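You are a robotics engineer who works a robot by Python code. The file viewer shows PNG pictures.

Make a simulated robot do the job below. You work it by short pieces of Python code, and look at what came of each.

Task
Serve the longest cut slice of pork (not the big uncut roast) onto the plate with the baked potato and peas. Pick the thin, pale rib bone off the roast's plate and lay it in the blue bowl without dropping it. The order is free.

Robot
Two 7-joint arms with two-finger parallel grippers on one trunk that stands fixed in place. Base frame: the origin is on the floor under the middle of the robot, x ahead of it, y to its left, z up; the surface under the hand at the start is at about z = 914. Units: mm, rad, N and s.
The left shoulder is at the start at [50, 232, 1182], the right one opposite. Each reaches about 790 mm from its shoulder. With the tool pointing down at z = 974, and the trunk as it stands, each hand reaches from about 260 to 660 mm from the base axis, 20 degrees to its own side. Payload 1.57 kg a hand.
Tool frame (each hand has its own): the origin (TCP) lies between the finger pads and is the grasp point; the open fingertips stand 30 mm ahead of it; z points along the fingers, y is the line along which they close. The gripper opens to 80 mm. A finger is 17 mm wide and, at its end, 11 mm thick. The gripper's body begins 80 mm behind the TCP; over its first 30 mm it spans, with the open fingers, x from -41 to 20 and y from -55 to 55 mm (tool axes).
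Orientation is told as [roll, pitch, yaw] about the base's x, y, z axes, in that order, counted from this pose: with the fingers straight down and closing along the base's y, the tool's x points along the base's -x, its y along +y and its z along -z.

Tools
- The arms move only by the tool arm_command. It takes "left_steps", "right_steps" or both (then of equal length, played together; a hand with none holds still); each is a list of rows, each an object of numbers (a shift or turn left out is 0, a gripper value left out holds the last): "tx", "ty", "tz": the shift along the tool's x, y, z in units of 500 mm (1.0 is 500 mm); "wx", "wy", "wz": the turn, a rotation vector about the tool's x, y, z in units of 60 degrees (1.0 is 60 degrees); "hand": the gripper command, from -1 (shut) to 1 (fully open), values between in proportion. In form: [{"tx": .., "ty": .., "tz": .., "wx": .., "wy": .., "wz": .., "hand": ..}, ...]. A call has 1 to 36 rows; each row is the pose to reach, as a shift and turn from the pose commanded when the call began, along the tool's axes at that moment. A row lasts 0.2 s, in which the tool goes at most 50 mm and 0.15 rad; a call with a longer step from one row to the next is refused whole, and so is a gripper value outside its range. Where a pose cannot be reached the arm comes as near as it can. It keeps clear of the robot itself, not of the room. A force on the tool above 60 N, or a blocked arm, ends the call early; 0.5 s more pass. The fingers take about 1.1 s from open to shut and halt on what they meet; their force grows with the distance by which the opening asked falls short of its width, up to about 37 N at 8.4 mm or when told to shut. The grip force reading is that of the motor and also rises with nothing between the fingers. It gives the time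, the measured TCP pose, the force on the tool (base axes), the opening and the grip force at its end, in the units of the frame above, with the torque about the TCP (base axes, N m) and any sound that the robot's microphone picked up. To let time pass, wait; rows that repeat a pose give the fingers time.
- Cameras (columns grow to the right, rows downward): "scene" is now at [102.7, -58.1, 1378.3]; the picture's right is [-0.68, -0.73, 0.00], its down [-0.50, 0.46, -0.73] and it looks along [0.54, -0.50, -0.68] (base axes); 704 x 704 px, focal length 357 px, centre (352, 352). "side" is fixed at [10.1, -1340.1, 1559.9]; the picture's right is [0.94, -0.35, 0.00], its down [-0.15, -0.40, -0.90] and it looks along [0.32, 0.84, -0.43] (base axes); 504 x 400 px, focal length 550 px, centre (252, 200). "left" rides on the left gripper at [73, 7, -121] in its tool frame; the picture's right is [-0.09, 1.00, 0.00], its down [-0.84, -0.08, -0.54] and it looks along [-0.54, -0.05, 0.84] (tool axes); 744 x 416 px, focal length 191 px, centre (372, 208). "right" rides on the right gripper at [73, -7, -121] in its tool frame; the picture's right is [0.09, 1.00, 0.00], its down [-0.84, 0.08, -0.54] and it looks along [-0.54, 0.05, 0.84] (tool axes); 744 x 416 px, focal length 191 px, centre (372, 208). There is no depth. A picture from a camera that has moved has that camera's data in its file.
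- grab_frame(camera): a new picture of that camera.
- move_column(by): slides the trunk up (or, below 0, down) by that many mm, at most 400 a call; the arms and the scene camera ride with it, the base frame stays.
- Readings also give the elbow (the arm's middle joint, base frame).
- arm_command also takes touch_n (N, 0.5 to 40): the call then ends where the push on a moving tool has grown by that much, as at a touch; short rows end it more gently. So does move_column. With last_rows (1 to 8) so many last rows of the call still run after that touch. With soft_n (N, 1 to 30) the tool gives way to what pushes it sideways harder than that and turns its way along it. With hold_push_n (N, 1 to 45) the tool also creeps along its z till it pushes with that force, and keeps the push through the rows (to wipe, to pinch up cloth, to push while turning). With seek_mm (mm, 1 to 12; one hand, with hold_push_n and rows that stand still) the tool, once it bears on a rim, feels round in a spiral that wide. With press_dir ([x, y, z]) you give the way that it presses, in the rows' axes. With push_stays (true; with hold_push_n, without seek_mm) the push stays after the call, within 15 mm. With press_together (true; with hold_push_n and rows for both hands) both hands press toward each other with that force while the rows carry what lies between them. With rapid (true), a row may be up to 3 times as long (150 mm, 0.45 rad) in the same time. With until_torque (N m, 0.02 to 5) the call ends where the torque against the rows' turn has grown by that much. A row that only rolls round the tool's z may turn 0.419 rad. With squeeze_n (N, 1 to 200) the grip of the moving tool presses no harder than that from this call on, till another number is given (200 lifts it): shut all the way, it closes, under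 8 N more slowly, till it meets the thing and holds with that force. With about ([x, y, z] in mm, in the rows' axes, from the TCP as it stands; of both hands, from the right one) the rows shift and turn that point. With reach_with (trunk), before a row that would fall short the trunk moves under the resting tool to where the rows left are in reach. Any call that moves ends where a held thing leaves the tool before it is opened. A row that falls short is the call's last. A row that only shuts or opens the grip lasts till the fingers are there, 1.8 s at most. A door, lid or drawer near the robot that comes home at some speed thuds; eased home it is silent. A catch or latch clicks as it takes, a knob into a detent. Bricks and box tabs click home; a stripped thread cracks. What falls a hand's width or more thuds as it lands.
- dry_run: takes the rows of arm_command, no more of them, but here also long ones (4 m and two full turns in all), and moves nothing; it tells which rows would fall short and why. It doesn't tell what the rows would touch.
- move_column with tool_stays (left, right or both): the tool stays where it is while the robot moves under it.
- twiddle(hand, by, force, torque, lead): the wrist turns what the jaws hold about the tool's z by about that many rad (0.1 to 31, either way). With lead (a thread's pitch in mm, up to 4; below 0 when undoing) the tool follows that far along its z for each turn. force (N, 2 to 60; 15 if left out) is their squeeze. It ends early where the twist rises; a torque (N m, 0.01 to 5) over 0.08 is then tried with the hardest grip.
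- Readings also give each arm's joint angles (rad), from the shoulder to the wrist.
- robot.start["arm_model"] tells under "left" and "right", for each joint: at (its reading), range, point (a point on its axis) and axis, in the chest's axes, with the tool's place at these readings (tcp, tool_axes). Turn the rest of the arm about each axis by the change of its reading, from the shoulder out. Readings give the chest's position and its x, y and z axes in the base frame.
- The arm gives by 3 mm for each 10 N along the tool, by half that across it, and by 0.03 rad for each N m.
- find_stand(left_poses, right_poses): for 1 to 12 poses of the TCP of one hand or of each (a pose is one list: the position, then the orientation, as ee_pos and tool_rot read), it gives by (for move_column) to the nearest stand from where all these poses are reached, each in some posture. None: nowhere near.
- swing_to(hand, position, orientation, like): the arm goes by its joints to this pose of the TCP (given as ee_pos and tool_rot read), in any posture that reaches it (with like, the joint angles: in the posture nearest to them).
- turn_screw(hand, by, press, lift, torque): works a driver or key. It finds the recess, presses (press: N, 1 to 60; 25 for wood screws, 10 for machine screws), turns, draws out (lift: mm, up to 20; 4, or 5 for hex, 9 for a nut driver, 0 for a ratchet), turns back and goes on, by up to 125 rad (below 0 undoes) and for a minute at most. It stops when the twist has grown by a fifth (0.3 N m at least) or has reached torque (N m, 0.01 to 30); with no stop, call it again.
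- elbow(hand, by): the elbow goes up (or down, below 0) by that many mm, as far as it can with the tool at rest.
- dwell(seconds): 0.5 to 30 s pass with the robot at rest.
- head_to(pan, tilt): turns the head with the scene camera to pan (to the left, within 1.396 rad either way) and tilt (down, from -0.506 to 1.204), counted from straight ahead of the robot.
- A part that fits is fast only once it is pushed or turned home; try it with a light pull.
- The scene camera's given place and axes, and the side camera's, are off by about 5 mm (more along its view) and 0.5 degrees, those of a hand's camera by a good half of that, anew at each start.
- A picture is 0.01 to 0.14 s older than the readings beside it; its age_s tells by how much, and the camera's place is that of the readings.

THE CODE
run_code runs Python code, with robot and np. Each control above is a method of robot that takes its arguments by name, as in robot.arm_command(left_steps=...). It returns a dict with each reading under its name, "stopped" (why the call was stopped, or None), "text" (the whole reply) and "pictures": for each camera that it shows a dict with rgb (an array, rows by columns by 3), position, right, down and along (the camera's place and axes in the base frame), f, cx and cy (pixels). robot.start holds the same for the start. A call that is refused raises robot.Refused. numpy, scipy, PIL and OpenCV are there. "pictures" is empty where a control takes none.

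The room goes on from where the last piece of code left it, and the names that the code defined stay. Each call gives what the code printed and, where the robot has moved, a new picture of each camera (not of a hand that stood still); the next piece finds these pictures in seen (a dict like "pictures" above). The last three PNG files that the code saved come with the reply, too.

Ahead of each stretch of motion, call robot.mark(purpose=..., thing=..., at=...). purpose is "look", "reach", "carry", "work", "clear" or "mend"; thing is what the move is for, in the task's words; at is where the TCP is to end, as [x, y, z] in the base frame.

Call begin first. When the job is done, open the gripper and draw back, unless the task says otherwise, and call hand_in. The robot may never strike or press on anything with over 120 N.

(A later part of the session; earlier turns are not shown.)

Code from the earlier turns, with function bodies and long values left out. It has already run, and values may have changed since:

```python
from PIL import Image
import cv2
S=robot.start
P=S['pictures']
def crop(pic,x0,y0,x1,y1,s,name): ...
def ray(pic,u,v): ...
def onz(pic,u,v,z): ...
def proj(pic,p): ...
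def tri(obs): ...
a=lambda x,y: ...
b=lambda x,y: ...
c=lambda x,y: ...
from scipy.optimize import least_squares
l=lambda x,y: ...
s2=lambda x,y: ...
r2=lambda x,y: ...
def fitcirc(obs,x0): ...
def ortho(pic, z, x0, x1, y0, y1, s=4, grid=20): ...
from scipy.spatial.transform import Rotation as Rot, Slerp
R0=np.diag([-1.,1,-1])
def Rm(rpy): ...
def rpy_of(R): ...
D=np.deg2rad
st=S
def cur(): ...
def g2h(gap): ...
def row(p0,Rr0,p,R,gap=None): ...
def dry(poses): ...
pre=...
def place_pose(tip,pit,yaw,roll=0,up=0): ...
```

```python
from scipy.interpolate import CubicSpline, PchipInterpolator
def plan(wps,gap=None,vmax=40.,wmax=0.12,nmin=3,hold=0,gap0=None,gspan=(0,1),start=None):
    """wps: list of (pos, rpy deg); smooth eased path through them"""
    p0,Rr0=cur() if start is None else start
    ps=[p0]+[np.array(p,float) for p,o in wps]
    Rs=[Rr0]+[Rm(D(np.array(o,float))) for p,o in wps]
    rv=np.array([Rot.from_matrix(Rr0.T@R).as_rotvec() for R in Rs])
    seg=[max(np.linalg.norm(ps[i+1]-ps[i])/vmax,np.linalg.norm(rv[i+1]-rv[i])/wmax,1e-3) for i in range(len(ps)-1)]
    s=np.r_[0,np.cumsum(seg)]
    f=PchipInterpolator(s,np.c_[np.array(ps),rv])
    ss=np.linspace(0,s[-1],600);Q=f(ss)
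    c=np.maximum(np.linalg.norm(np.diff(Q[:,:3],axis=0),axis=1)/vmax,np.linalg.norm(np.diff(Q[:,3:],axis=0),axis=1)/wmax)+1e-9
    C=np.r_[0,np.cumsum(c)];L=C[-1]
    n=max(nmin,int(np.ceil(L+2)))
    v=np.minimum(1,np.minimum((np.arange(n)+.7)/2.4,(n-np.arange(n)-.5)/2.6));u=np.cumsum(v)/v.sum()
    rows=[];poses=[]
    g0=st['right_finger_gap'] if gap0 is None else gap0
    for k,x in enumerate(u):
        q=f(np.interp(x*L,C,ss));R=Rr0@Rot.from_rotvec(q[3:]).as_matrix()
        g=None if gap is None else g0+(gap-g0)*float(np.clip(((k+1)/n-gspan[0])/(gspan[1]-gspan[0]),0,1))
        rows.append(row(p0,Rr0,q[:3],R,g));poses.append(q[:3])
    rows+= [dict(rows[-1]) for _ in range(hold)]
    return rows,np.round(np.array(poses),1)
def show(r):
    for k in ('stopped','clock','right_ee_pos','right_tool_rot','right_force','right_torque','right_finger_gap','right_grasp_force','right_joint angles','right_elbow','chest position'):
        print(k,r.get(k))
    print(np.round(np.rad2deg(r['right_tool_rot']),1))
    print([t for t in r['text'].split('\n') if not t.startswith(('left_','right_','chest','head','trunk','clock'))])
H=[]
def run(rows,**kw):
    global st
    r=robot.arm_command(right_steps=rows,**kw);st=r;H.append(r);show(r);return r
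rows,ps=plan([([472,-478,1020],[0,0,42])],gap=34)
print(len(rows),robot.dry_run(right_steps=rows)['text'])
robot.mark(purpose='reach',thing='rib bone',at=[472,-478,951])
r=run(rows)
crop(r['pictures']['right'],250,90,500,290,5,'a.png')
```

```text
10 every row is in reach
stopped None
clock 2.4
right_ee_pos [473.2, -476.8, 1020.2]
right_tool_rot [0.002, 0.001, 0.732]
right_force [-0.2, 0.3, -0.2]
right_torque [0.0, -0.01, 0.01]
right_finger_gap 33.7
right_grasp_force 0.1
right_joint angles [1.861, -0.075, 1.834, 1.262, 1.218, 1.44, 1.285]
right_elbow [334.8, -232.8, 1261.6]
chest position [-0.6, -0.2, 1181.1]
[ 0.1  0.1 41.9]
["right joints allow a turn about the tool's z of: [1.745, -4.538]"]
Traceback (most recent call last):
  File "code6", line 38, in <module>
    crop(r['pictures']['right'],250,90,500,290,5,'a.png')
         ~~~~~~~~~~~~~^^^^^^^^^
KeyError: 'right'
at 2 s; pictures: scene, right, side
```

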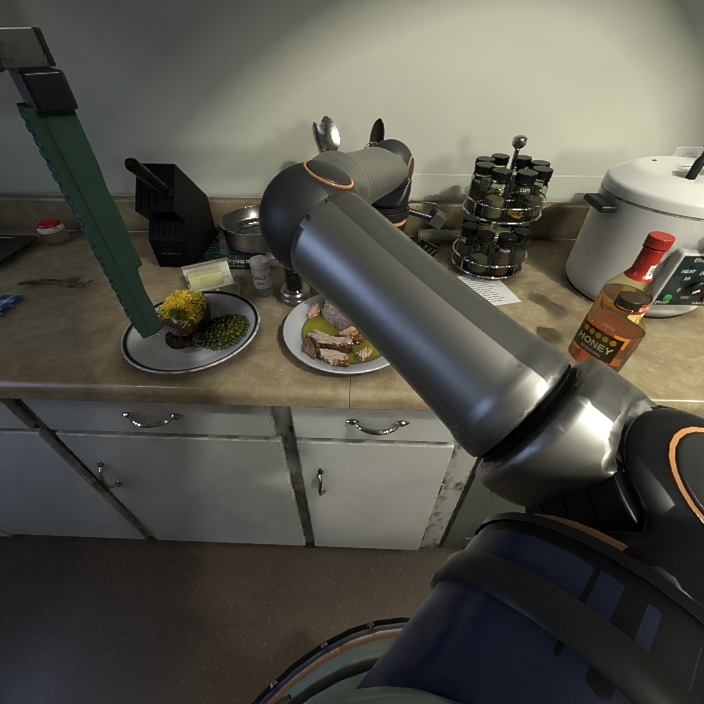

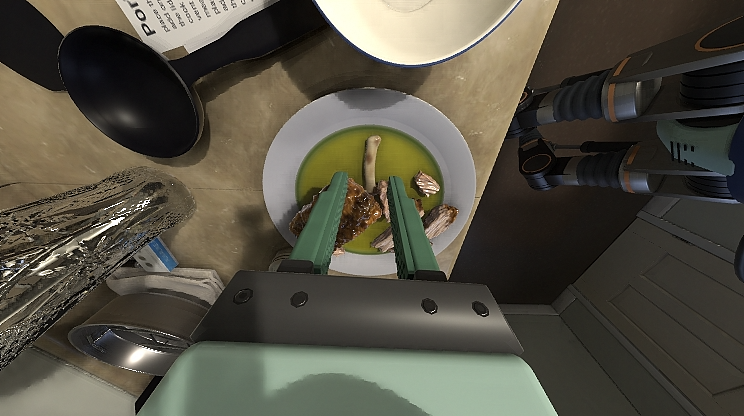

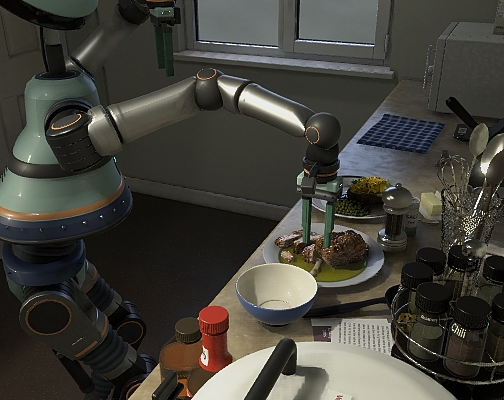

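```python
P1=dict(seen)
print({a:np.round(b,4) for a,b in P1['right'].items() if a!='rgb'})
crop(P1['right'],280,110,470,270,6,'a.png')
crop(P1['side'],255,205,395,305,8,'c.png')
Image.fromarray(ortho(P1['right'],924,400,600,-550,-330,s=5,grid=10)).save('b.png')
# sauce edge
def edge_pts(pic,c,r0,z,angs,dr=14):
    out=[]
    im=pic['rgb'].astype('f4')
    for t in angs:
        rr=np.linspace(r0-dr,r0+dr,113)
        uv=np.array([proj(pic,[c[0]+x*np.cos(t),c[1]+x*np.sin(t),z]) for x in rr])
        col=cv2.remap(im,(uv[:,0:1]-.5).astype('f4'),(uv[:,1:2]-.5).astype('f4'),cv2.INTER_LINEAR)[:,0]
        g=col[:,2]; d=np.gradient(g); k=np.argmax(d)
        out.append((pic,uv[k,0],uv[k,1]))
    return out
angs=D(np.arange(-160,-70,8))
obs=[]
for nm,pic in (('r0',P['right']),('r1',P1['right']),('sc',P['scene']),('l',P['left'])):
    e=edge_pts(pic,(515,-439),94,922,angs);obs+=e
    for z in (922,):
        print(nm,[np.round(np.hypot(*(onz(p,u,v,z)[:2]-[515,-439])),1) for p,u,v in e])
```

```text
{'position': array([ 423.9, -532.3, 1141.2]), 'right': array([-0.733 ,  0.6803,  0.0022]), 'down': array([0.5724, 0.615 , 0.5423]), 'along': array([ 0.3676,  0.3987, -0.8402]), 'f': np.float64(191.1), 'cx': np.float64(372.0), 'cy': np.float64(208.0), 'age_s': np.float64(0.028)}
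r0 [np.float64(97.8), np.float64(98.1), np.float64(97.8), np.float64(97.8), np.float64(96.6), np.float64(97.1), np.float64(96.8), np.float64(96.3), np.float64(97.3), np.float64(95.3), np.float64(96.8), np.float64(96.8)]
r1 [np.float64(95.2), np.float64(95.2), np.float64(94.7), np.float64(95.5), np.float64(94.7), np.float64(94.5), np.float64(94.5), np.float64(94.8), np.float64(94.8), np.float64(95.0), np.float64(95.5), np.float64(95.8)]
sc [np.float64(95.2), np.float64(91.7), np.float64(92.7), np.float64(89.0), np.float64(88.5), np.float64(88.2), np.float64(86.7), np.float64(85.2), np.float64(84.5), np.float64(85.0), np.float64(84.3), np.float64(107.5)]
l [np.float64(91.3), np.float64(90.5), np.float64(90.6), np.float64(89.8), np.float64(88.3), np.float64(86.6), np.float64(87.3), np.float64(86.3), np.float64(88.6), np.float64(89.6), np.float64(92.1), np.float64(82.6)]
at 2 s; pictures: a.png, c.png, b.png
```

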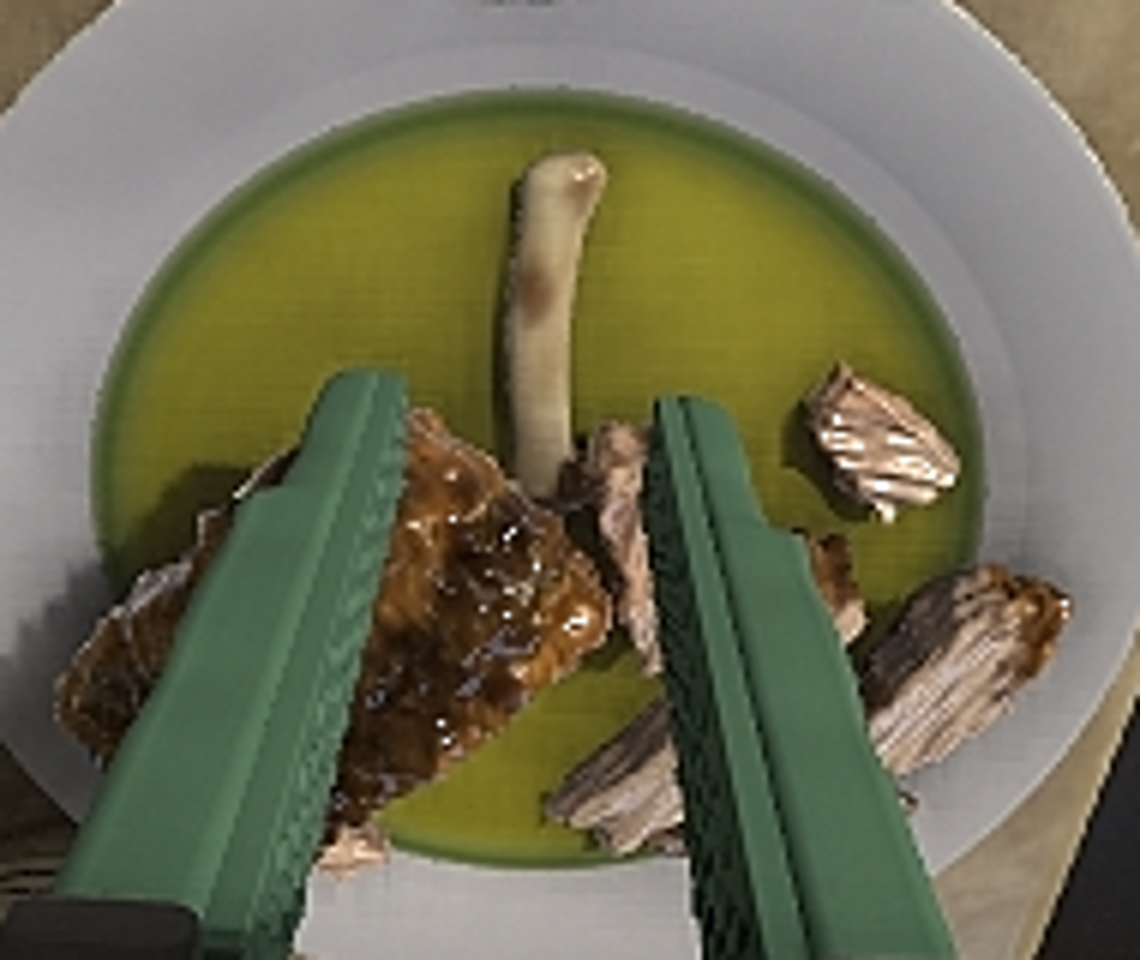

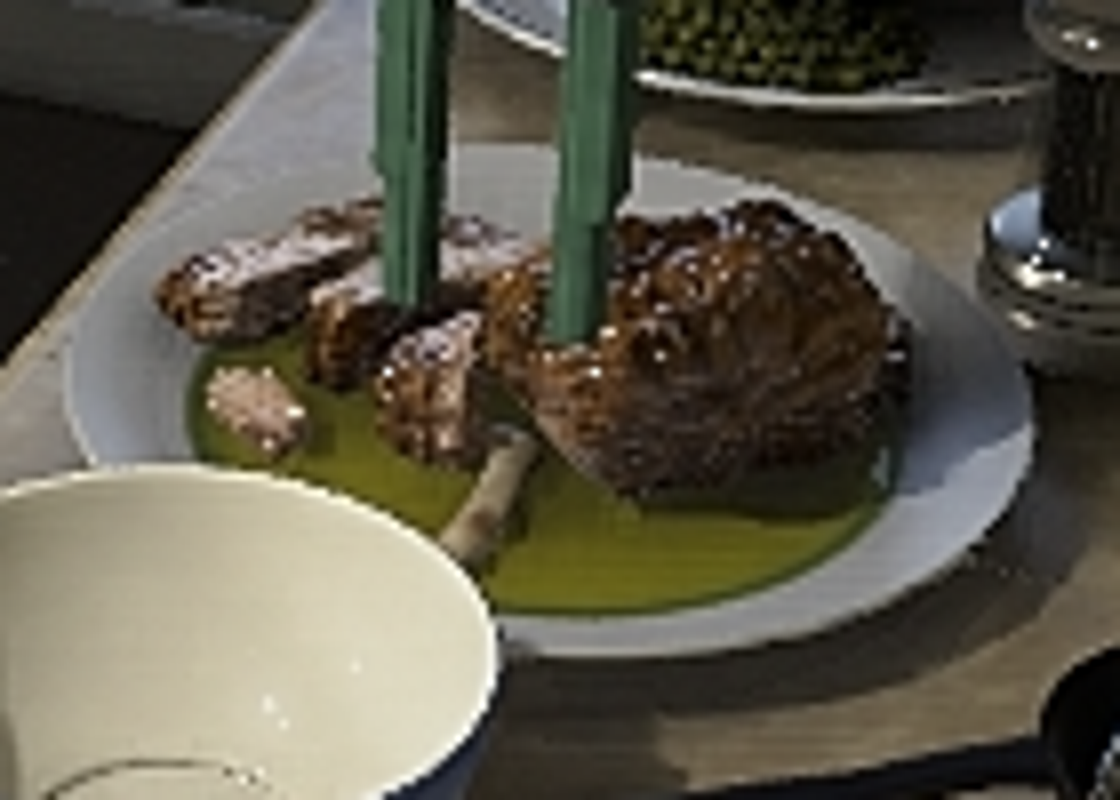

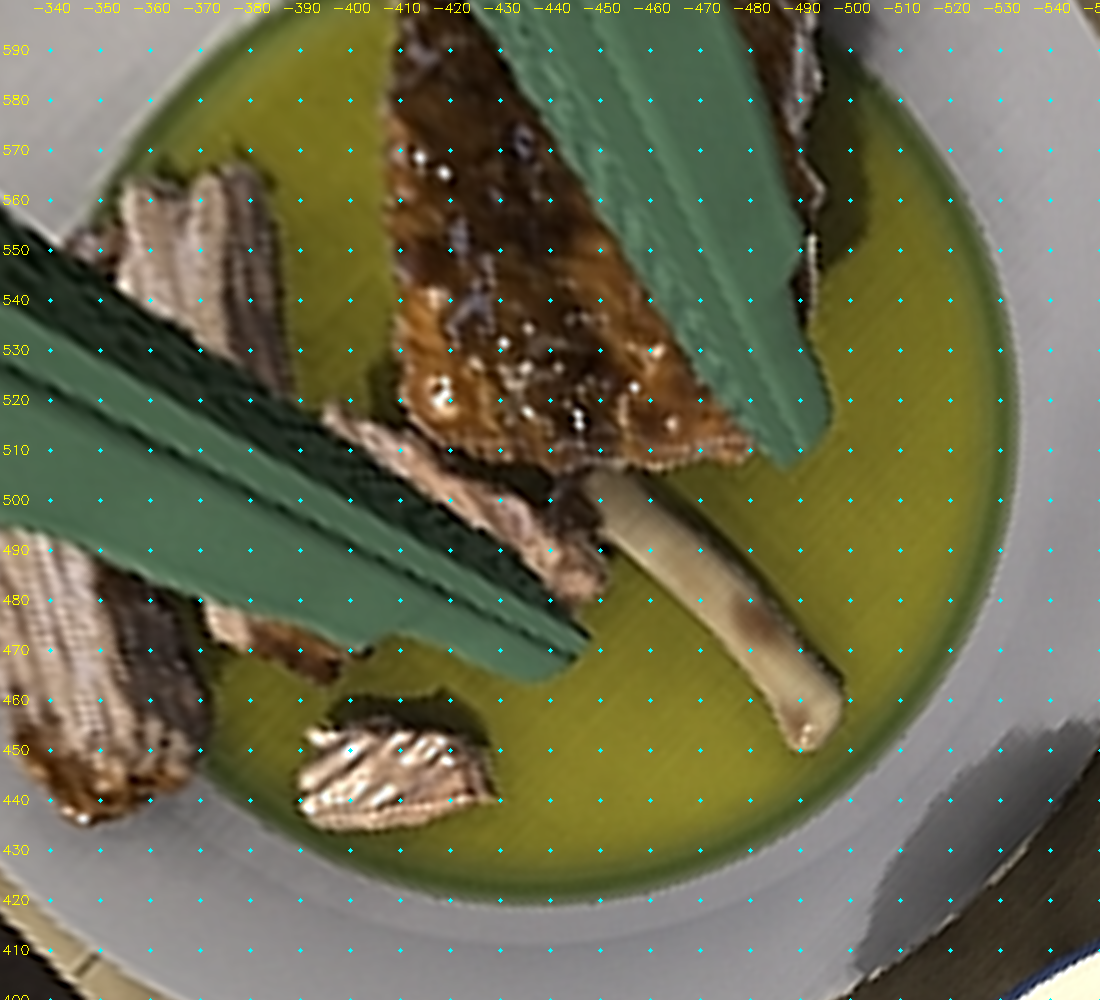

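```python
p,R=cur()
pic=P1['right']
for sy in (-1,1):
    for sx in (8.5,6):
        print(sy,sx,proj(pic,p+R@np.array([sx,sy*16.85,30])))
print('obs',(280+405/6,110+372/6),(280+657/6,110+400/6))
p_,R_=np.array(S['right_ee_pos']),Rm(S['right_tool_rot'])
for sy in (-1,1): print(proj(P['right'],p_+R_@np.array([8.5,sy*39.9,30])))
print('obs',b(866,352)[1:],r2(402,720)[1:])
# full sauce edge in r1, r0
def edges(pic,c,r0,z,angs,dr=8,ch=2,sign=1):
    out=[];im=pic['rgb'].astype('f4')
    for t in angs:
        rr=np.linspace(r0-dr,r0+dr,129)
        uv=np.array([proj(pic,[c[0]+x*np.cos(t),c[1]+x*np.sin(t),z]) for x in rr])
        col=cv2.remap(im,(uv[:,0:1]-.5).astype('f4'),(uv[:,1:2]-.5).astype('f4'),cv2.INTER_CUBIC)[:,0]
        g=col.mean(1); g=np.convolve(g,np.ones(7)/7,'same');d=sign*np.gradient(g);d[:6]=d[-6:]=-1e9;k=np.argmax(d)
        out.append((pic,uv[k,0],uv[k,1]))
    return out
e1=edges(P1['right'],(515,-439),95,923,D(np.r_[-220:-55:8,25:50:8]))
e0=edges(P['right'],(513,-439),96,923,D(np.r_[-210:-55:8,25:55:8]))
print(fitcirc(e0+e1,[515,-439,923,95]))
for z in (918,921,924,927):
    for e in (e0,e1):
        pts=np.array([onz(pc,u,v,z)[:2] for pc,u,v in e])
        r_=least_squares(lambda x:np.linalg.norm(pts-x[:2],axis=1)-x[2],[515,-439,95],loss='soft_l1');print(z,np.round(r_.x,1),end=' | ')
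    print()
d1=lambda x,y:(P1['right'],280+x/6,110+y/6)
print('bone end',tri([b(378,335),d1(565,175)]),tri([b(378,335),d1(565,175),a(840,432),l(203,210)]))
print('spot',tri([b(410,398),d1(535,295)]))
print('bit',tri([b(652,325),d1(885,440)]))
```

```text
-1 8.5 [354.67035534 174.97091298]
-1 6 [354.54870184 177.69537449]
1 8.5 [394.11365493 178.3018297 ]
1 6 [393.66945592 180.97152047]
obs (347.5, 172.0) (389.5, 176.66666666666669)
[327.22708765 171.61670307]
[420.30842323 179.4790331 ]
obs (416.22222222222223, 179.11111111111111) (320.25, 170.0)
(array([ 516.3, -437.3,  921.2,   97.7]), array([ 0. ,  0.9,  1.2,  1.2,  1.7,  1.1,  1.4,  1.5,  0.9,  1.2,  0.8,
        1.2,  1.1,  1.3,  1.1,  0.4,  0.2, -0.2,  0.2, -0.2, -2.2, -2.4,
       -1.5, -2.6,  1.4, -9.3,  0.6,  0.4,  0.3,  0. , -0.5, -0.5, -0.8,
       -0.7, -0.9, -1.3, -1.3, -1.3, -1.1, -1.1, -1. , -0.9, -0.6, -0.3,
       -0.2,  2.3,  2.4,  3.1,  2.9]))
918 [ 516.6 -437.9   97.9] | 918 [ 518.7 -434.1  100. ] | 
921 [ 514.9 -438.2   97.4] | 921 [ 517.4 -435.5   98.6] | 
924 [ 513.2 -438.5   96.8] | 924 [ 516.1 -436.8   97.3] | 
927 [ 511.5 -438.8   96.2] | 927 [ 514.8 -438.1   95.9] | 
bone end (array([ 456.2, -493.5,  919.1]), [array([0.3, 0.2]), array([-0.1, -0.9])]) (array([ 457.8, -493. ,  917.2]), [array([0.4, 0.5]), array([-0.9,  0. ]), array([ 0.4, -0.1]), array([-0.2, -0.6])])
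spot (array([ 474.4, -482. ,  924.5]), [array([0.3, 0.3]), array([-0. , -1.1])])
bit (array([ 442.2, -411. ,  926.4]), [array([0.2, 0.3]), array([ 0.1, -0.8])])
at 2 s; pictures: none, as the robot has not moved
```

```python
crop(P1['right'],200,150,540,360,4,'a.png')
def toolray(pic,p,R,u,v):
    o,d=ray(pic,u,v);return R.T@(o-p),R.T@d
g=P1['right']['rgb']
for (u,v) in [(242,296),(299,299),(430,305),(481,309),(347.5,172),(389.5,176.7)]:
    o,d=toolray(P1['right'],p,R,u+.5*(v>200),v+.5*(v>200))
    print(np.round(o,1),np.round(o+d*(20-o[0])/d[0],1),np.round(o+d*(8.5-o[0])/d[0],1),np.round(o+d*(30-o[2])/d[2],1))
crop(P1['right'],325,160,415,200,12,'b.png')
crop(P['right'],300,160,440,200,8,'c.png')
```

```text
[  73.9   -8.1 -120.9] [ 20.  -40.3 -88.9] [  8.5 -47.1 -82.1] [-179.9 -159.6   30. ]
[  73.9   -8.1 -120.9] [ 20.  -24.2 -88.9] [  8.5 -27.7 -82.1] [-180.1  -84.2   30. ]
[  73.9   -8.1 -120.9] [ 20.   14.4 -88.7] [  8.5  19.2 -81.8] [-178.2   97.3   30. ]
[  73.9   -8.1 -120.9] [ 20.   30.  -89.1] [  8.5  38.2 -82.3] [-181.6  172.7   30. ]
[  73.9   -8.1 -120.9] [ 20.  -20.8   7.6] [  8.5 -23.5  35.1] [ 10.6 -23.   30. ]
[  73.9   -8.1 -120.9] [20.   9.3  5.6] [ 8.5 13.1 32.6] [ 9.6 12.7 30. ]
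at 2 s; pictures: a.png, b.png, c.png
```

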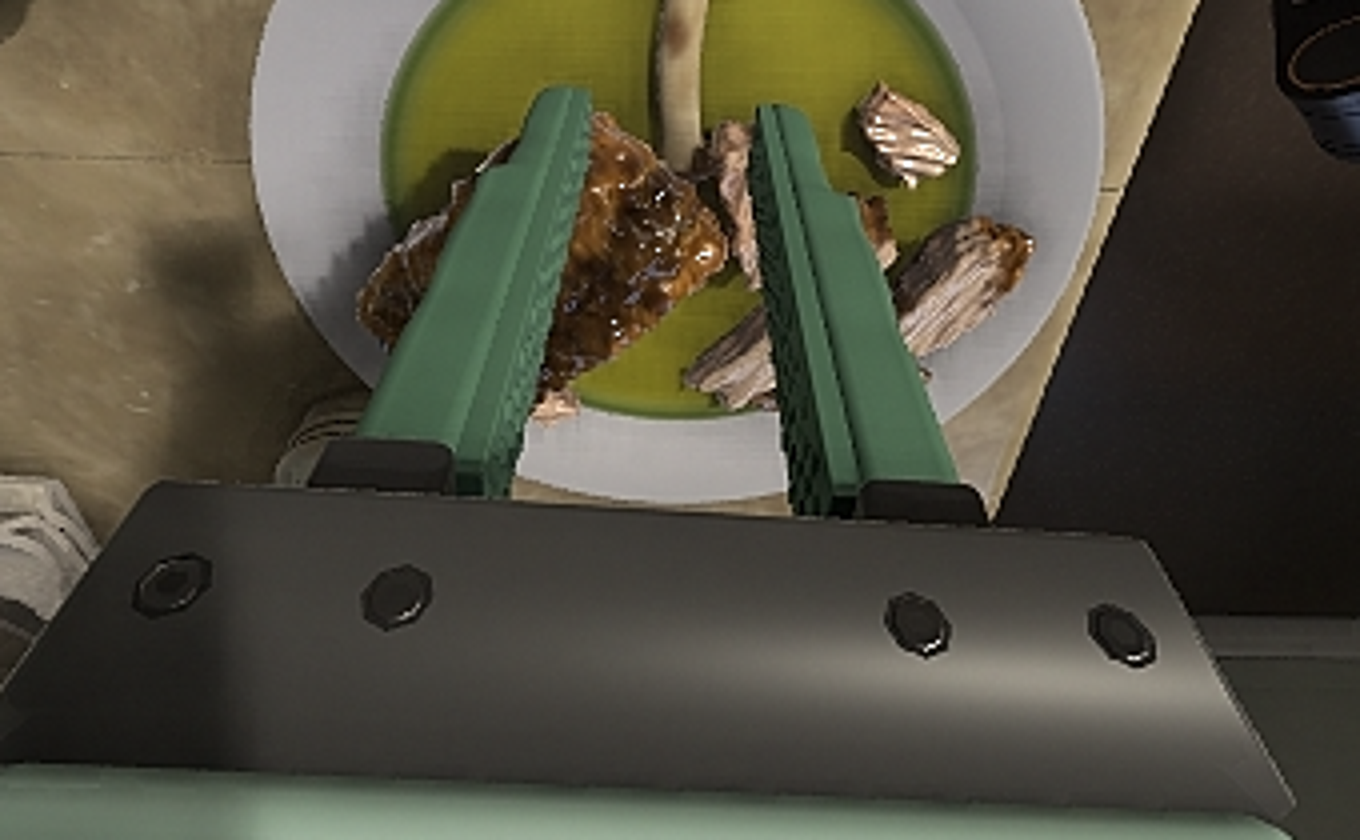

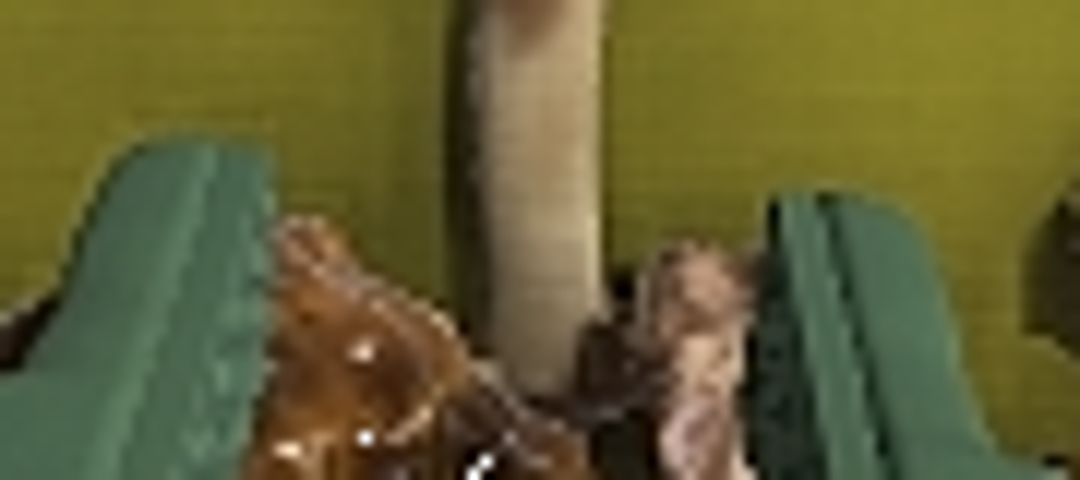

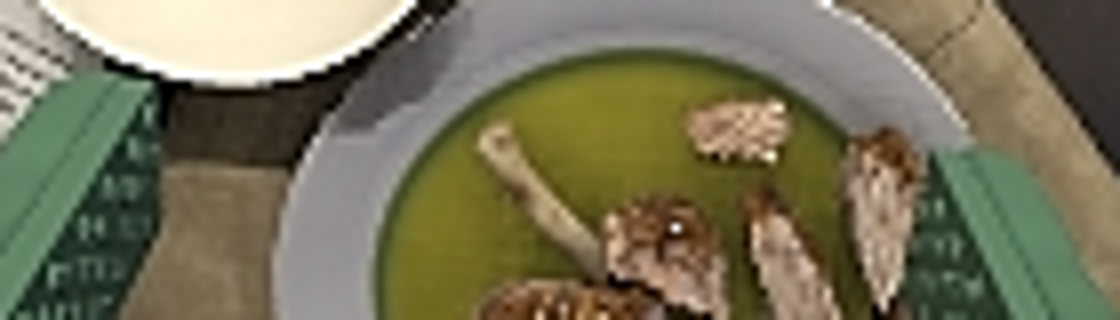

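```python
def toolframe_from_cam(pic):
    # nominal mount
    rt=np.array([0.09,1,0]);al=np.array([-0.54,0.05,0.84])
    Cb=np.c_[pic['right'],pic['down'],pic['along']]
    return Cb
Ct=np.mean([Rm(S['right_tool_rot']).T@toolframe_from_cam(P['right']),R.T@toolframe_from_cam(P1['right'])],axis=0)
Ct=Rot.from_matrix(Ct).as_matrix();print(np.round(Ct,4))
DT=np.array([-0.8,4.4,0.])
def fix(pic,dt=None,dr=np.zeros(3)):
    dt=DT if dt is None else dt
    Cb=toolframe_from_cam(pic);Rt=Cb@Ct.T
    q=dict(pic);q['position']=np.array(pic['position'],float)+Rt@dt
    C2=Rt@Rot.from_rotvec(dr).as_matrix()@Ct
    q['right'],q['down'],q['along']=C2.T
    return q
r0,r1=fix(P['right']),fix(P1['right'])
E0=[(r0,u,v) for _,u,v in e0];E1=[(r1,u,v) for _,u,v in e1]
for z in (918,921,924,927):
    for e in (E0,E1):
        pts=np.array([onz(pc,u,v,z)[:2] for pc,u,v in e])
        r_=least_squares(lambda x:np.linalg.norm(pts-x[:2],axis=1)-x[2],[515,-439,95],loss='soft_l1');print(z,np.round(r_.x,1),end=' | ')
    print()
b=lambda x,y:(r0,320+x/9,140+y/9)
d1=lambda x,y:(r1,280+x/6,110+y/6)
print('bone end',tri([b(378,335),d1(565,175)]))
print('spot',tri([b(410,398),d1(535,295)]))
for xy in [(565,165),(550,230),(540,300),(537,380),(543,480)]:
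    print(np.round(onz(*d1(*xy),925),1))
Image.fromarray(ortho(r1,925,420,540,-530,-410,s=8,grid=10)).save('a.png')
Image.fromarray(ortho(r0,950,420,540,-530,-410,s=8,grid=10)).save('b.png')
```

```text
[[ 9.010e-02 -8.361e-01 -5.411e-01]
 [ 9.959e-01  7.600e-02  4.850e-02]
 [ 5.000e-04 -5.433e-01  8.395e-01]]
918 [ 517.4 -433.5   97.9] | 918 [ 516.3 -430.3  100. ] | 
921 [ 515.7 -433.8   97.3] | 921 [ 515.  -431.6   98.6] | 
924 [ 514.  -434.1   96.8] | 924 [ 513.8 -433.    97.3] | 
927 [ 512.3 -434.4   96.2] | 927 [ 512.5 -434.3   95.9] | 
bone end (array([ 453.5, -489.8,  925.2]), [array([-0., -0.]), array([0. , 0.1])])
spot (array([ 471.7, -478.5,  929.7]), [array([-0., -0.]), array([-0., -0.])])
[ 452.3 -491.2  925. ]
[ 462.3 -484.5  925. ]
[ 472.8 -476.   925. ]
[ 484.5 -464.4  925. ]
[ 499.  -447.1  925. ]
at 2 s; pictures: a.png, b.png
```

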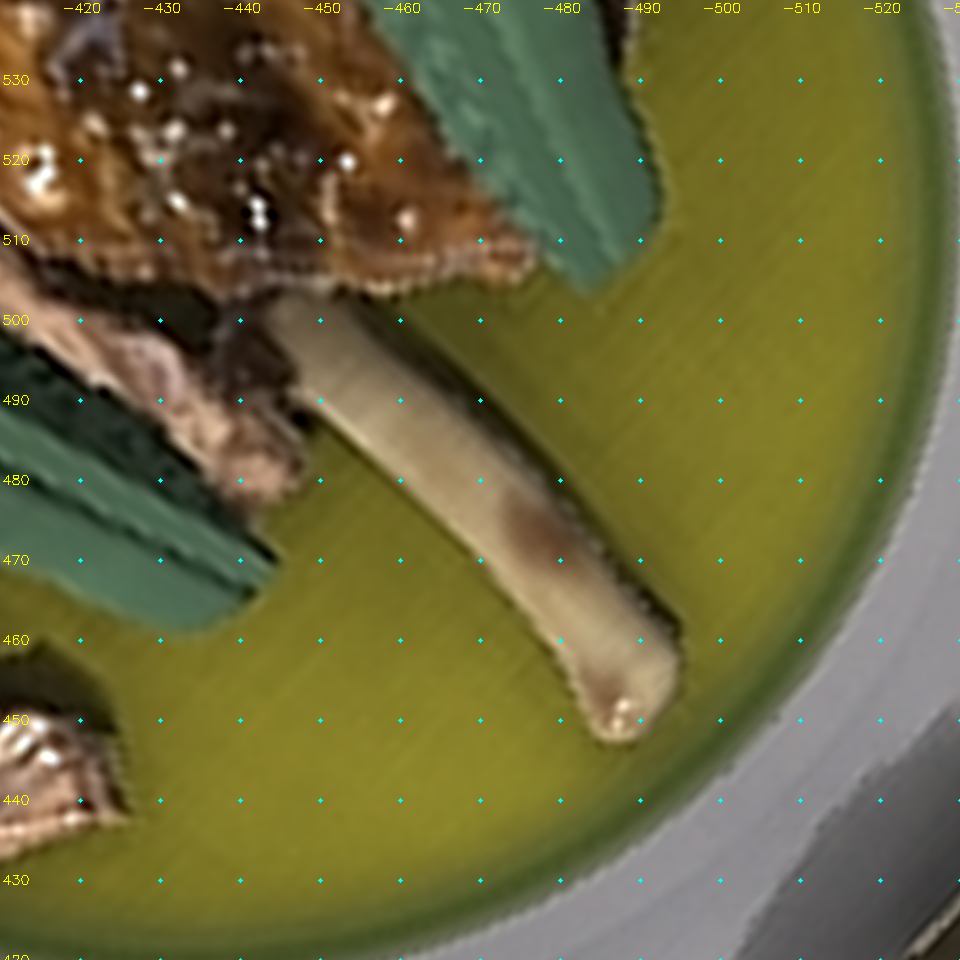

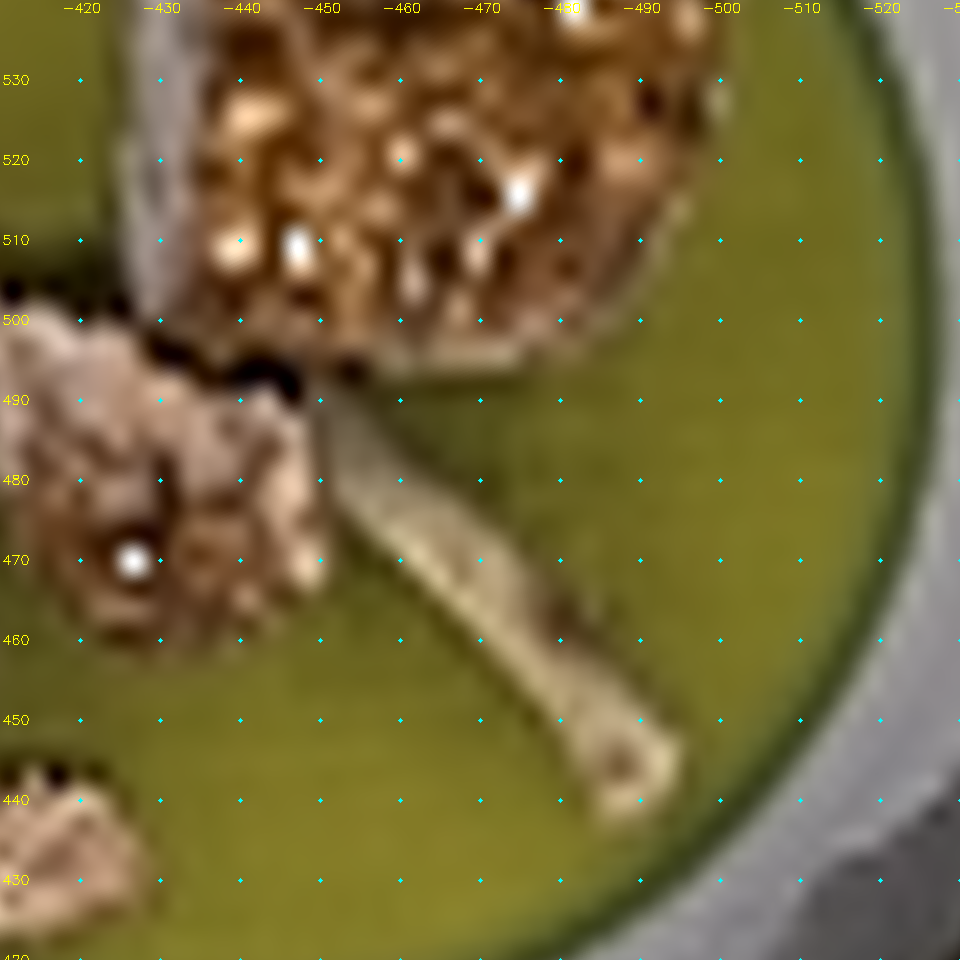

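```python
rows,ps=plan([([470,-477.5,1000],[0,0,42]),([470,-477.5,964],[0,0,42])],gap=27,vmax=25,gspan=(0,.5))
print(ps)
r=run(rows)
```

```text
[[ 471.9 -477.1 1014.3]
 [ 470.  -477.5  999.8]
 [ 470.  -477.5  979.9]
 [ 470.  -477.5  968. ]
 [ 470.  -477.5  964. ]]
stopped None
clock 3.9
right_ee_pos [469.9, -478.9, 964.3]
right_tool_rot [-0.006, 0.001, 0.733]
right_force [0.9, 0.6, -0.4]
right_torque [-0.01, -0.01, 0.02]
right_finger_gap 27.1
right_grasp_force 0.1
right_joint angles [1.77, -0.075, 1.887, 1.3, 1.295, 1.335, 1.248]
right_elbow [339.1, -227.7, 1233.2]
chest position [-0.6, -0.1, 1181.1]
[-0.3  0.1 42. ]
["right joints allow a turn about the tool's z of: [1.745, -4.538]"]
at 4 s; pictures: scene, right, side
```

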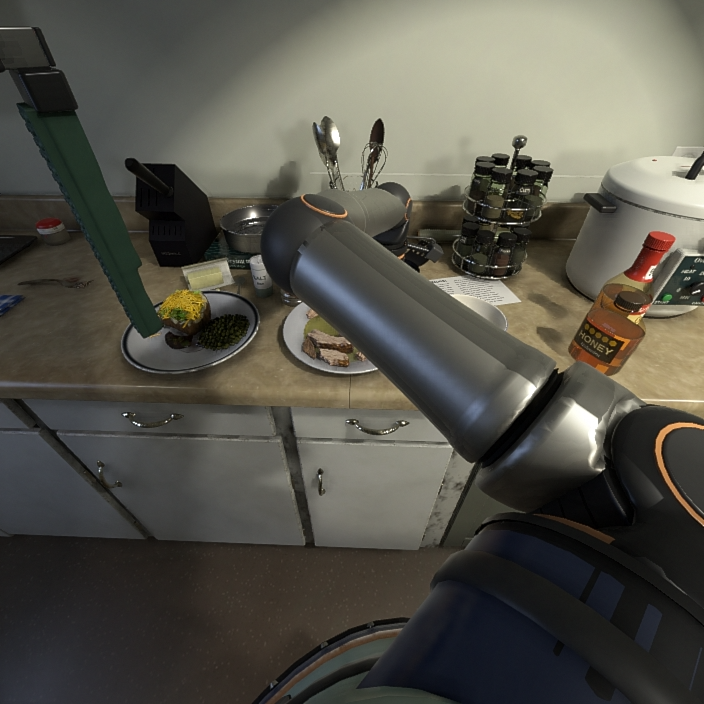

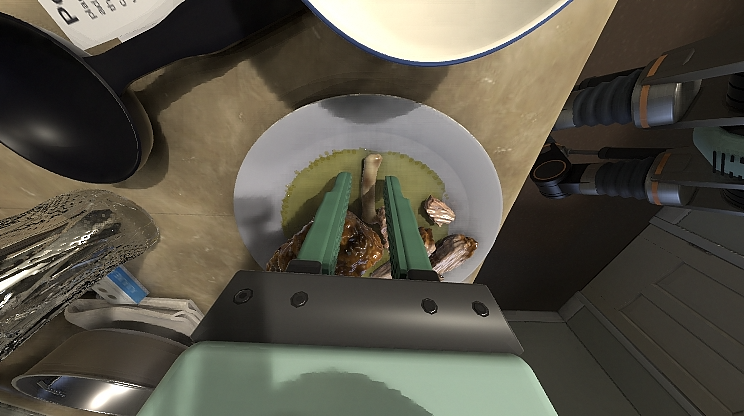

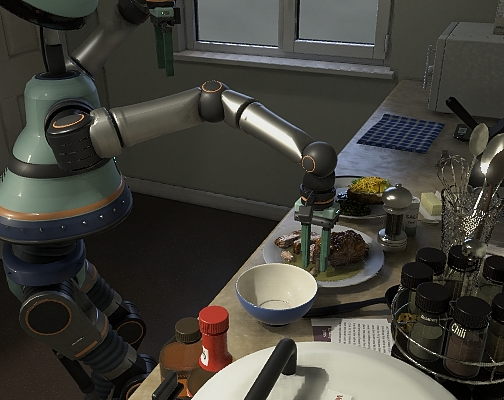

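```python
P2=dict(seen);r2_=fix(P2['right'])
crop(P2['right'],270,120,490,290,5,'a.png')
crop(P2['side'],255,205,395,305,8,'c.png')
Image.fromarray(ortho(r2_,925,400,600,-550,-330,s=5,grid=10)).save('b.png')
```

```text
at 4 s; pictures: a.png, c.png, b.png
```

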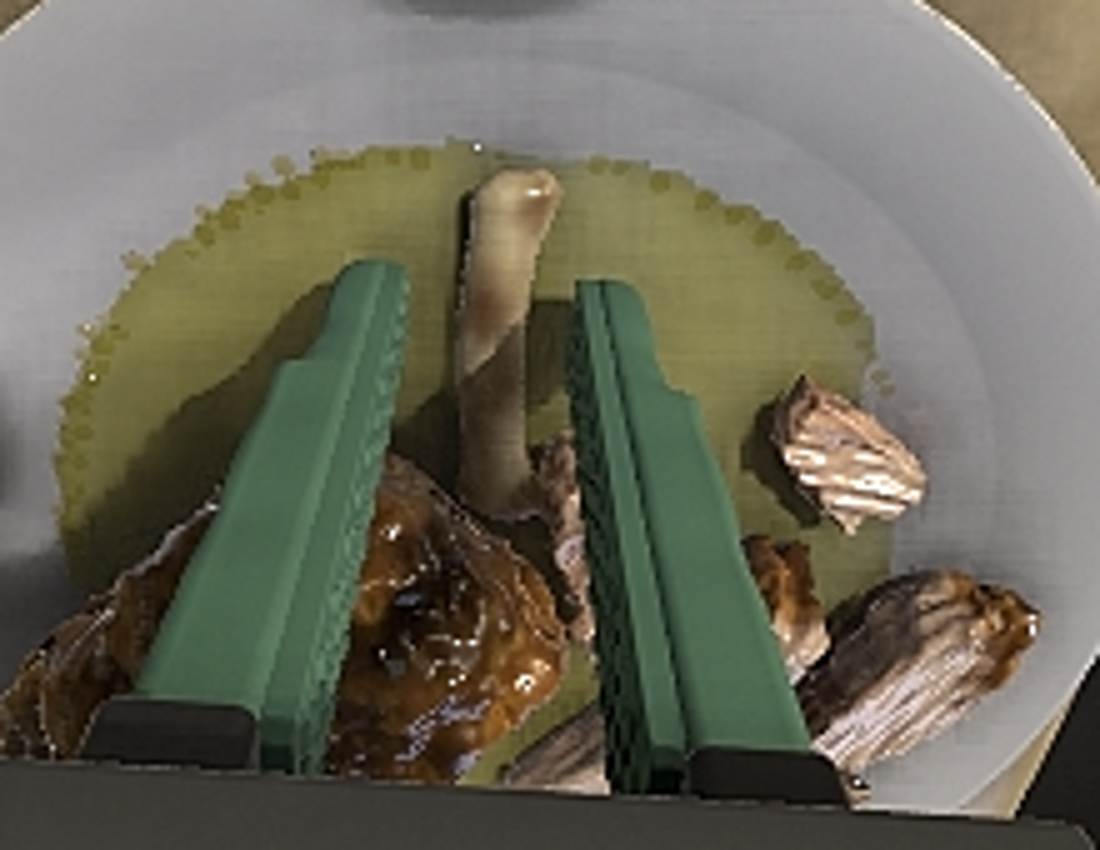

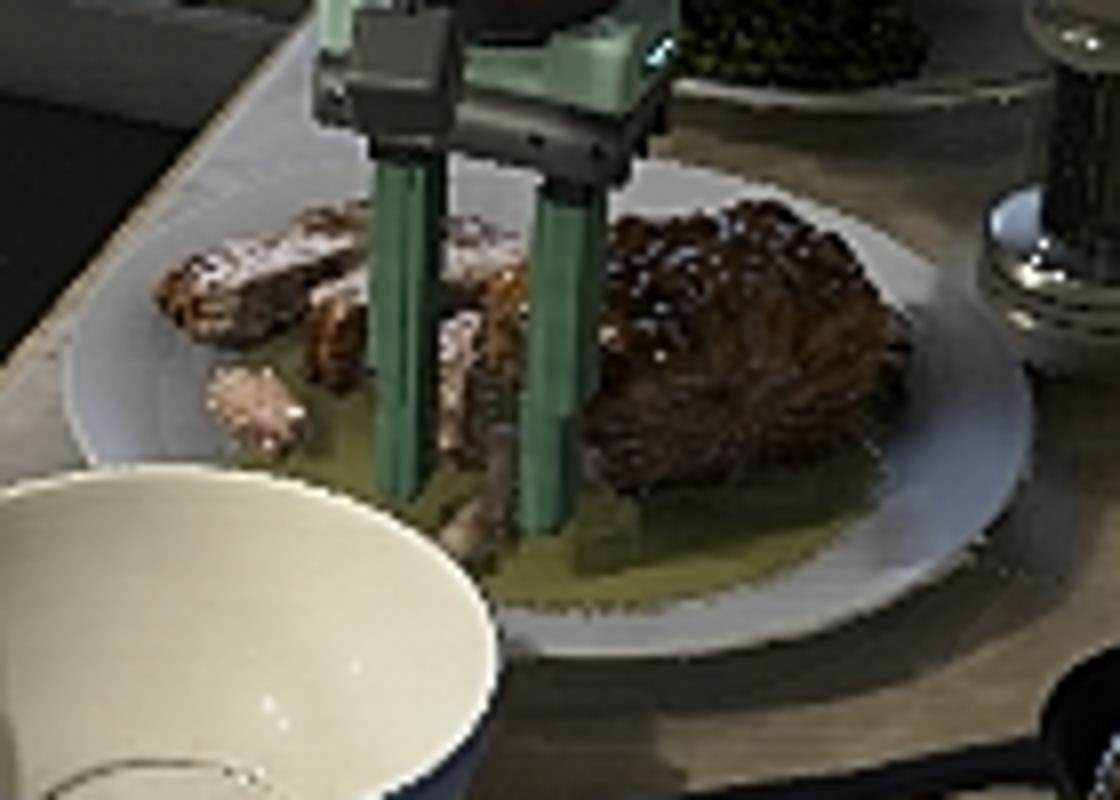

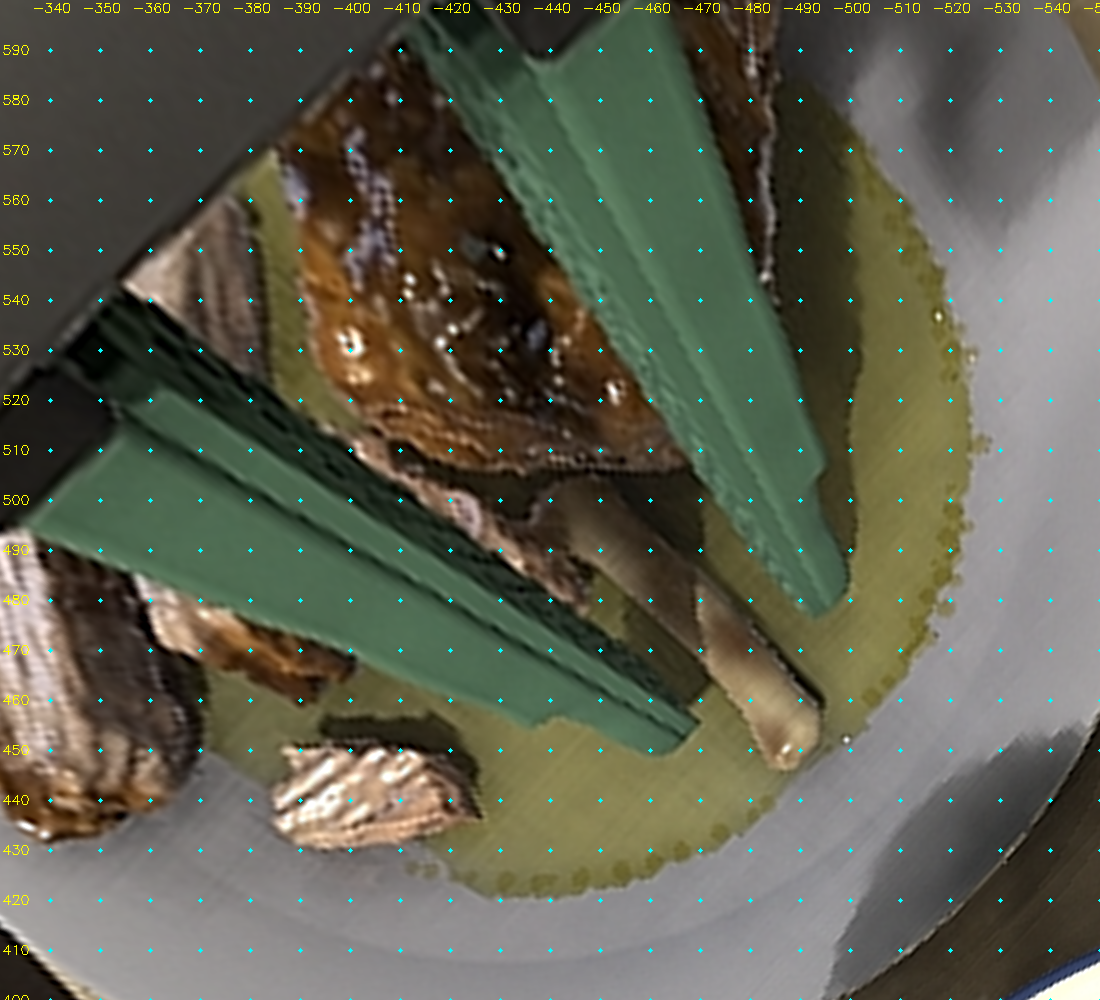

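```python
p0,Rr0=cur()
rows=[row(p0,Rr0,p0+np.array([0,0.7*min(1,k/3),-dz]),Rr0) for k,dz in enumerate([3,6,8.5,10.5,12.5,14.5,16.5],1)]
r=run(rows,touch_n=2.0)
```

```text
stopped stopped in row 7 (right hand): the force on the tool changed by as much as was asked; the commanded pose now lies on the row's line, as far along as the tool got
clock 8.2
right_ee_pos [469.2, -476.8, 950.0]
right_tool_rot [-0.007, 0.0, 0.731]
right_force [1.1, 0.1, 0.9]
right_torque [0.01, 0.02, -0.02]
right_finger_gap 27.1
right_grasp_force 0.1
right_joint angles [1.745, -0.073, 1.901, 1.3, 1.312, 1.312, 1.244]
right_elbow [339.6, -230.4, 1226.9]
chest position [-0.6, -0.1, 1181.0]
[-0.4  0.  41.9]
["right joints allow a turn about the tool's z of: [1.745, -4.538]", "stopped in row 7 (right hand): the force on the tool changed by as much as was asked; the commanded pose now lies on the row's line, as far along as the tool got"]
at 8 s; pictures: scene, right, side
```

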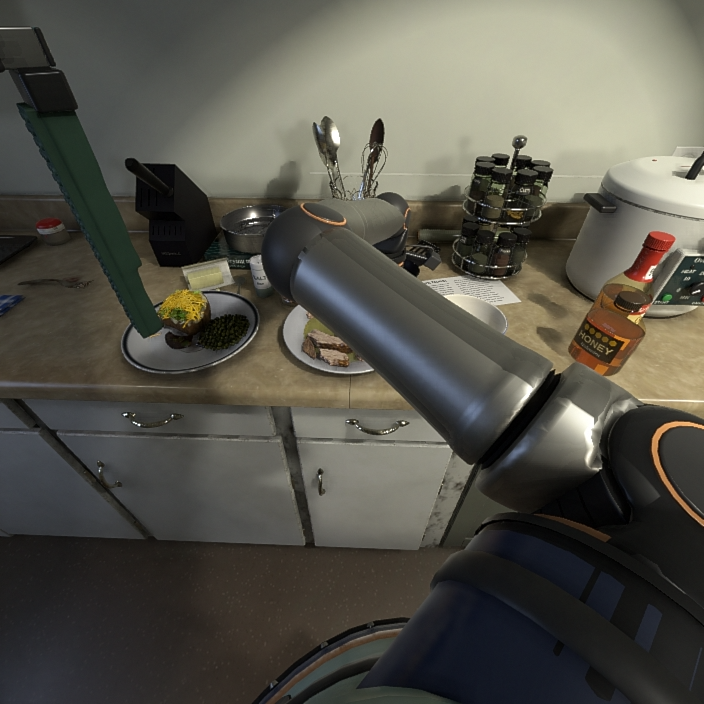

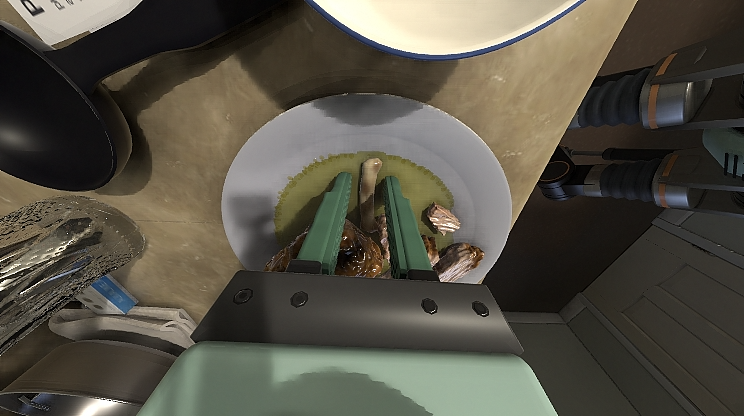

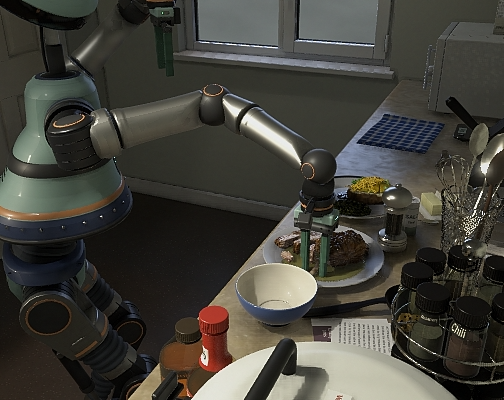

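```python
P3=dict(seen)
p0,Rr0=cur()
rows=[row(p0,Rr0,p0+[0,0,1.0],Rr0,27),row(p0,Rr0,p0+[0,0,1.0],Rr0,0)]
r=run(rows,squeeze_n=12)
```

```text
stopped None
clock 9.7
right_ee_pos [469.2, -477.8, 951.2]
right_tool_rot [-0.007, 0.0, 0.731]
right_force [0.2, -1.3, 0.8]
right_torque [-0.01, 0.02, 0.04]
right_finger_gap 12.9
right_grasp_force 10.0
right_joint angles [1.747, -0.075, 1.899, 1.302, 1.312, 1.314, 1.244]
right_elbow [344.6, -230.7, 1227.4]
chest position [-0.6, -0.1, 1181.1]
[-0.4  0.  41.9]
["right joints allow a turn about the tool's z of: [1.745, -4.538]"]
at 10 s; pictures: scene, right, side
```

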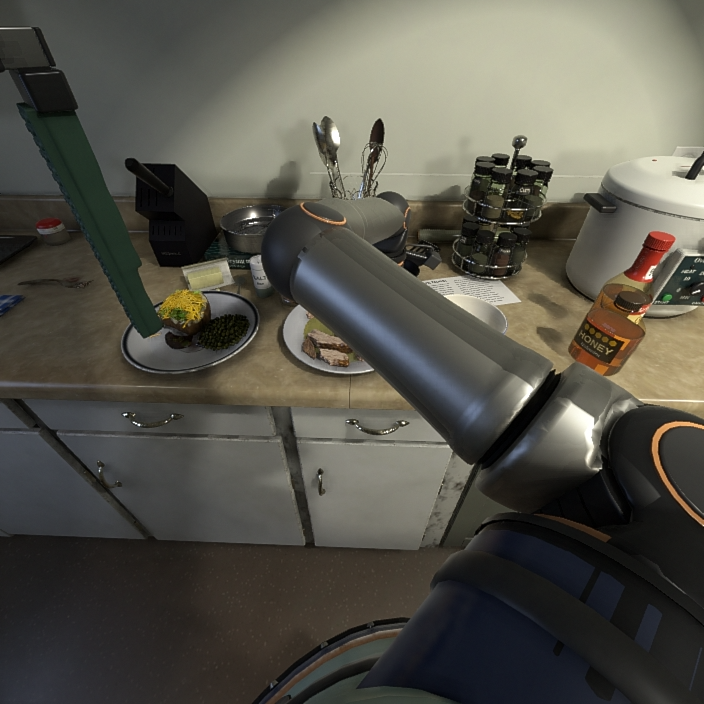

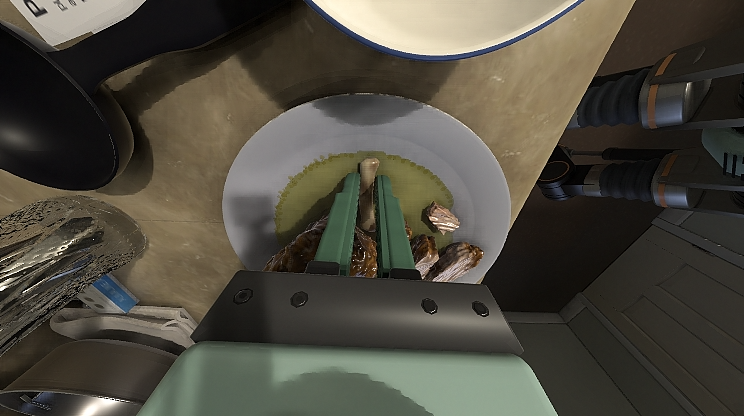

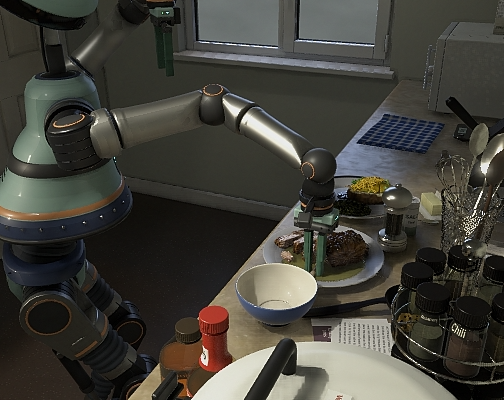

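```python
P4=dict(seen);r3=fix(P3['right'])
def blue_edges(pic,c,r0,z,angs,dr=8):
    # inner side of blue line: strongest drop of (R-B) outward
    out=[];im=pic['rgb'].astype('f4')
    for t in angs:
        rr=np.linspace(r0-dr,r0+dr,129)
        uv=np.array([proj(pic,[c[0]+x*np.cos(t),c[1]+x*np.sin(t),z]) for x in rr])
        if uv[:,1].min()<2: continue
        col=cv2.remap(im,(uv[:,0:1]-.5).astype('f4'),(uv[:,1:2]-.5).astype('f4'),cv2.INTER_CUBIC)[:,0]
        g=col[:,0]; g=np.convolve(g,np.ones(7)/7,'same');d=-np.gradient(g);d[:6]=d[-6:]=-1e9;k=np.argmax(d)
        out.append((pic,uv[k,0],uv[k,1]))
    return out
B=blue_edges(r0,(343,-572),73,989,D(np.arange(20,340,15)))+blue_edges(r1,(343,-572),73,989,D(np.arange(-20,110,10)))+blue_edges(r3,(343,-572),73,989,D(np.arange(-20,110,10)))
print(fitcirc(B,[343,-572,989,73]))
q2=lambda x,y:(r0,270+x/8,80+y/8)
for z in (918,922,926,930):
    pts=np.array([onz(*q2(*xy),z)[:2] for xy in [(366,395),(470,297),(598,425),(490,528),(400,485),(565,335)]])
    r_=least_squares(lambda x:np.linalg.norm(pts-x[:2],axis=1)-x[2],[343,-572,30]);print(z,np.round(r_.x,1))
print(fitcirc([c(60,725),c(310,588),c(557,730),c(310,872),c(150,835),c(480,825)],[343,-575,989,73]))
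crop(P4['right'],310,135,430,265,8,'a.png')
```

```text
(array([ 344.3, -572.8,  983.2,   73.8]), array([ 0.6, -0. , -0.5, -0.3, -0.3, -1.2, -0.7, -0.5, -0.3,  2.3, -0.3,
       -0.3,  0.8, -0.3, -0.2,  0. , -0.9, -0.4,  0.6, -0.2, -0.2,  0.4,
       -0.1,  0.1,  0.1,  0.2,  0.2,  0.2,  0.3,  0.2,  0.2, -0.3,  0. ,
        0.5]))
918 [ 344.8 -574.4   34.7]
922 [ 344.  -573.6   34.4]
926 [ 343.1 -572.9   34.1]
930 [ 342.2 -572.1   33.8]
(array([   10.1, -1340.1,  1559.9,     0. ]), array([-0., -0.,  0.,  0.,  0., -0.]))
at 10 s; pictures: a.png
```

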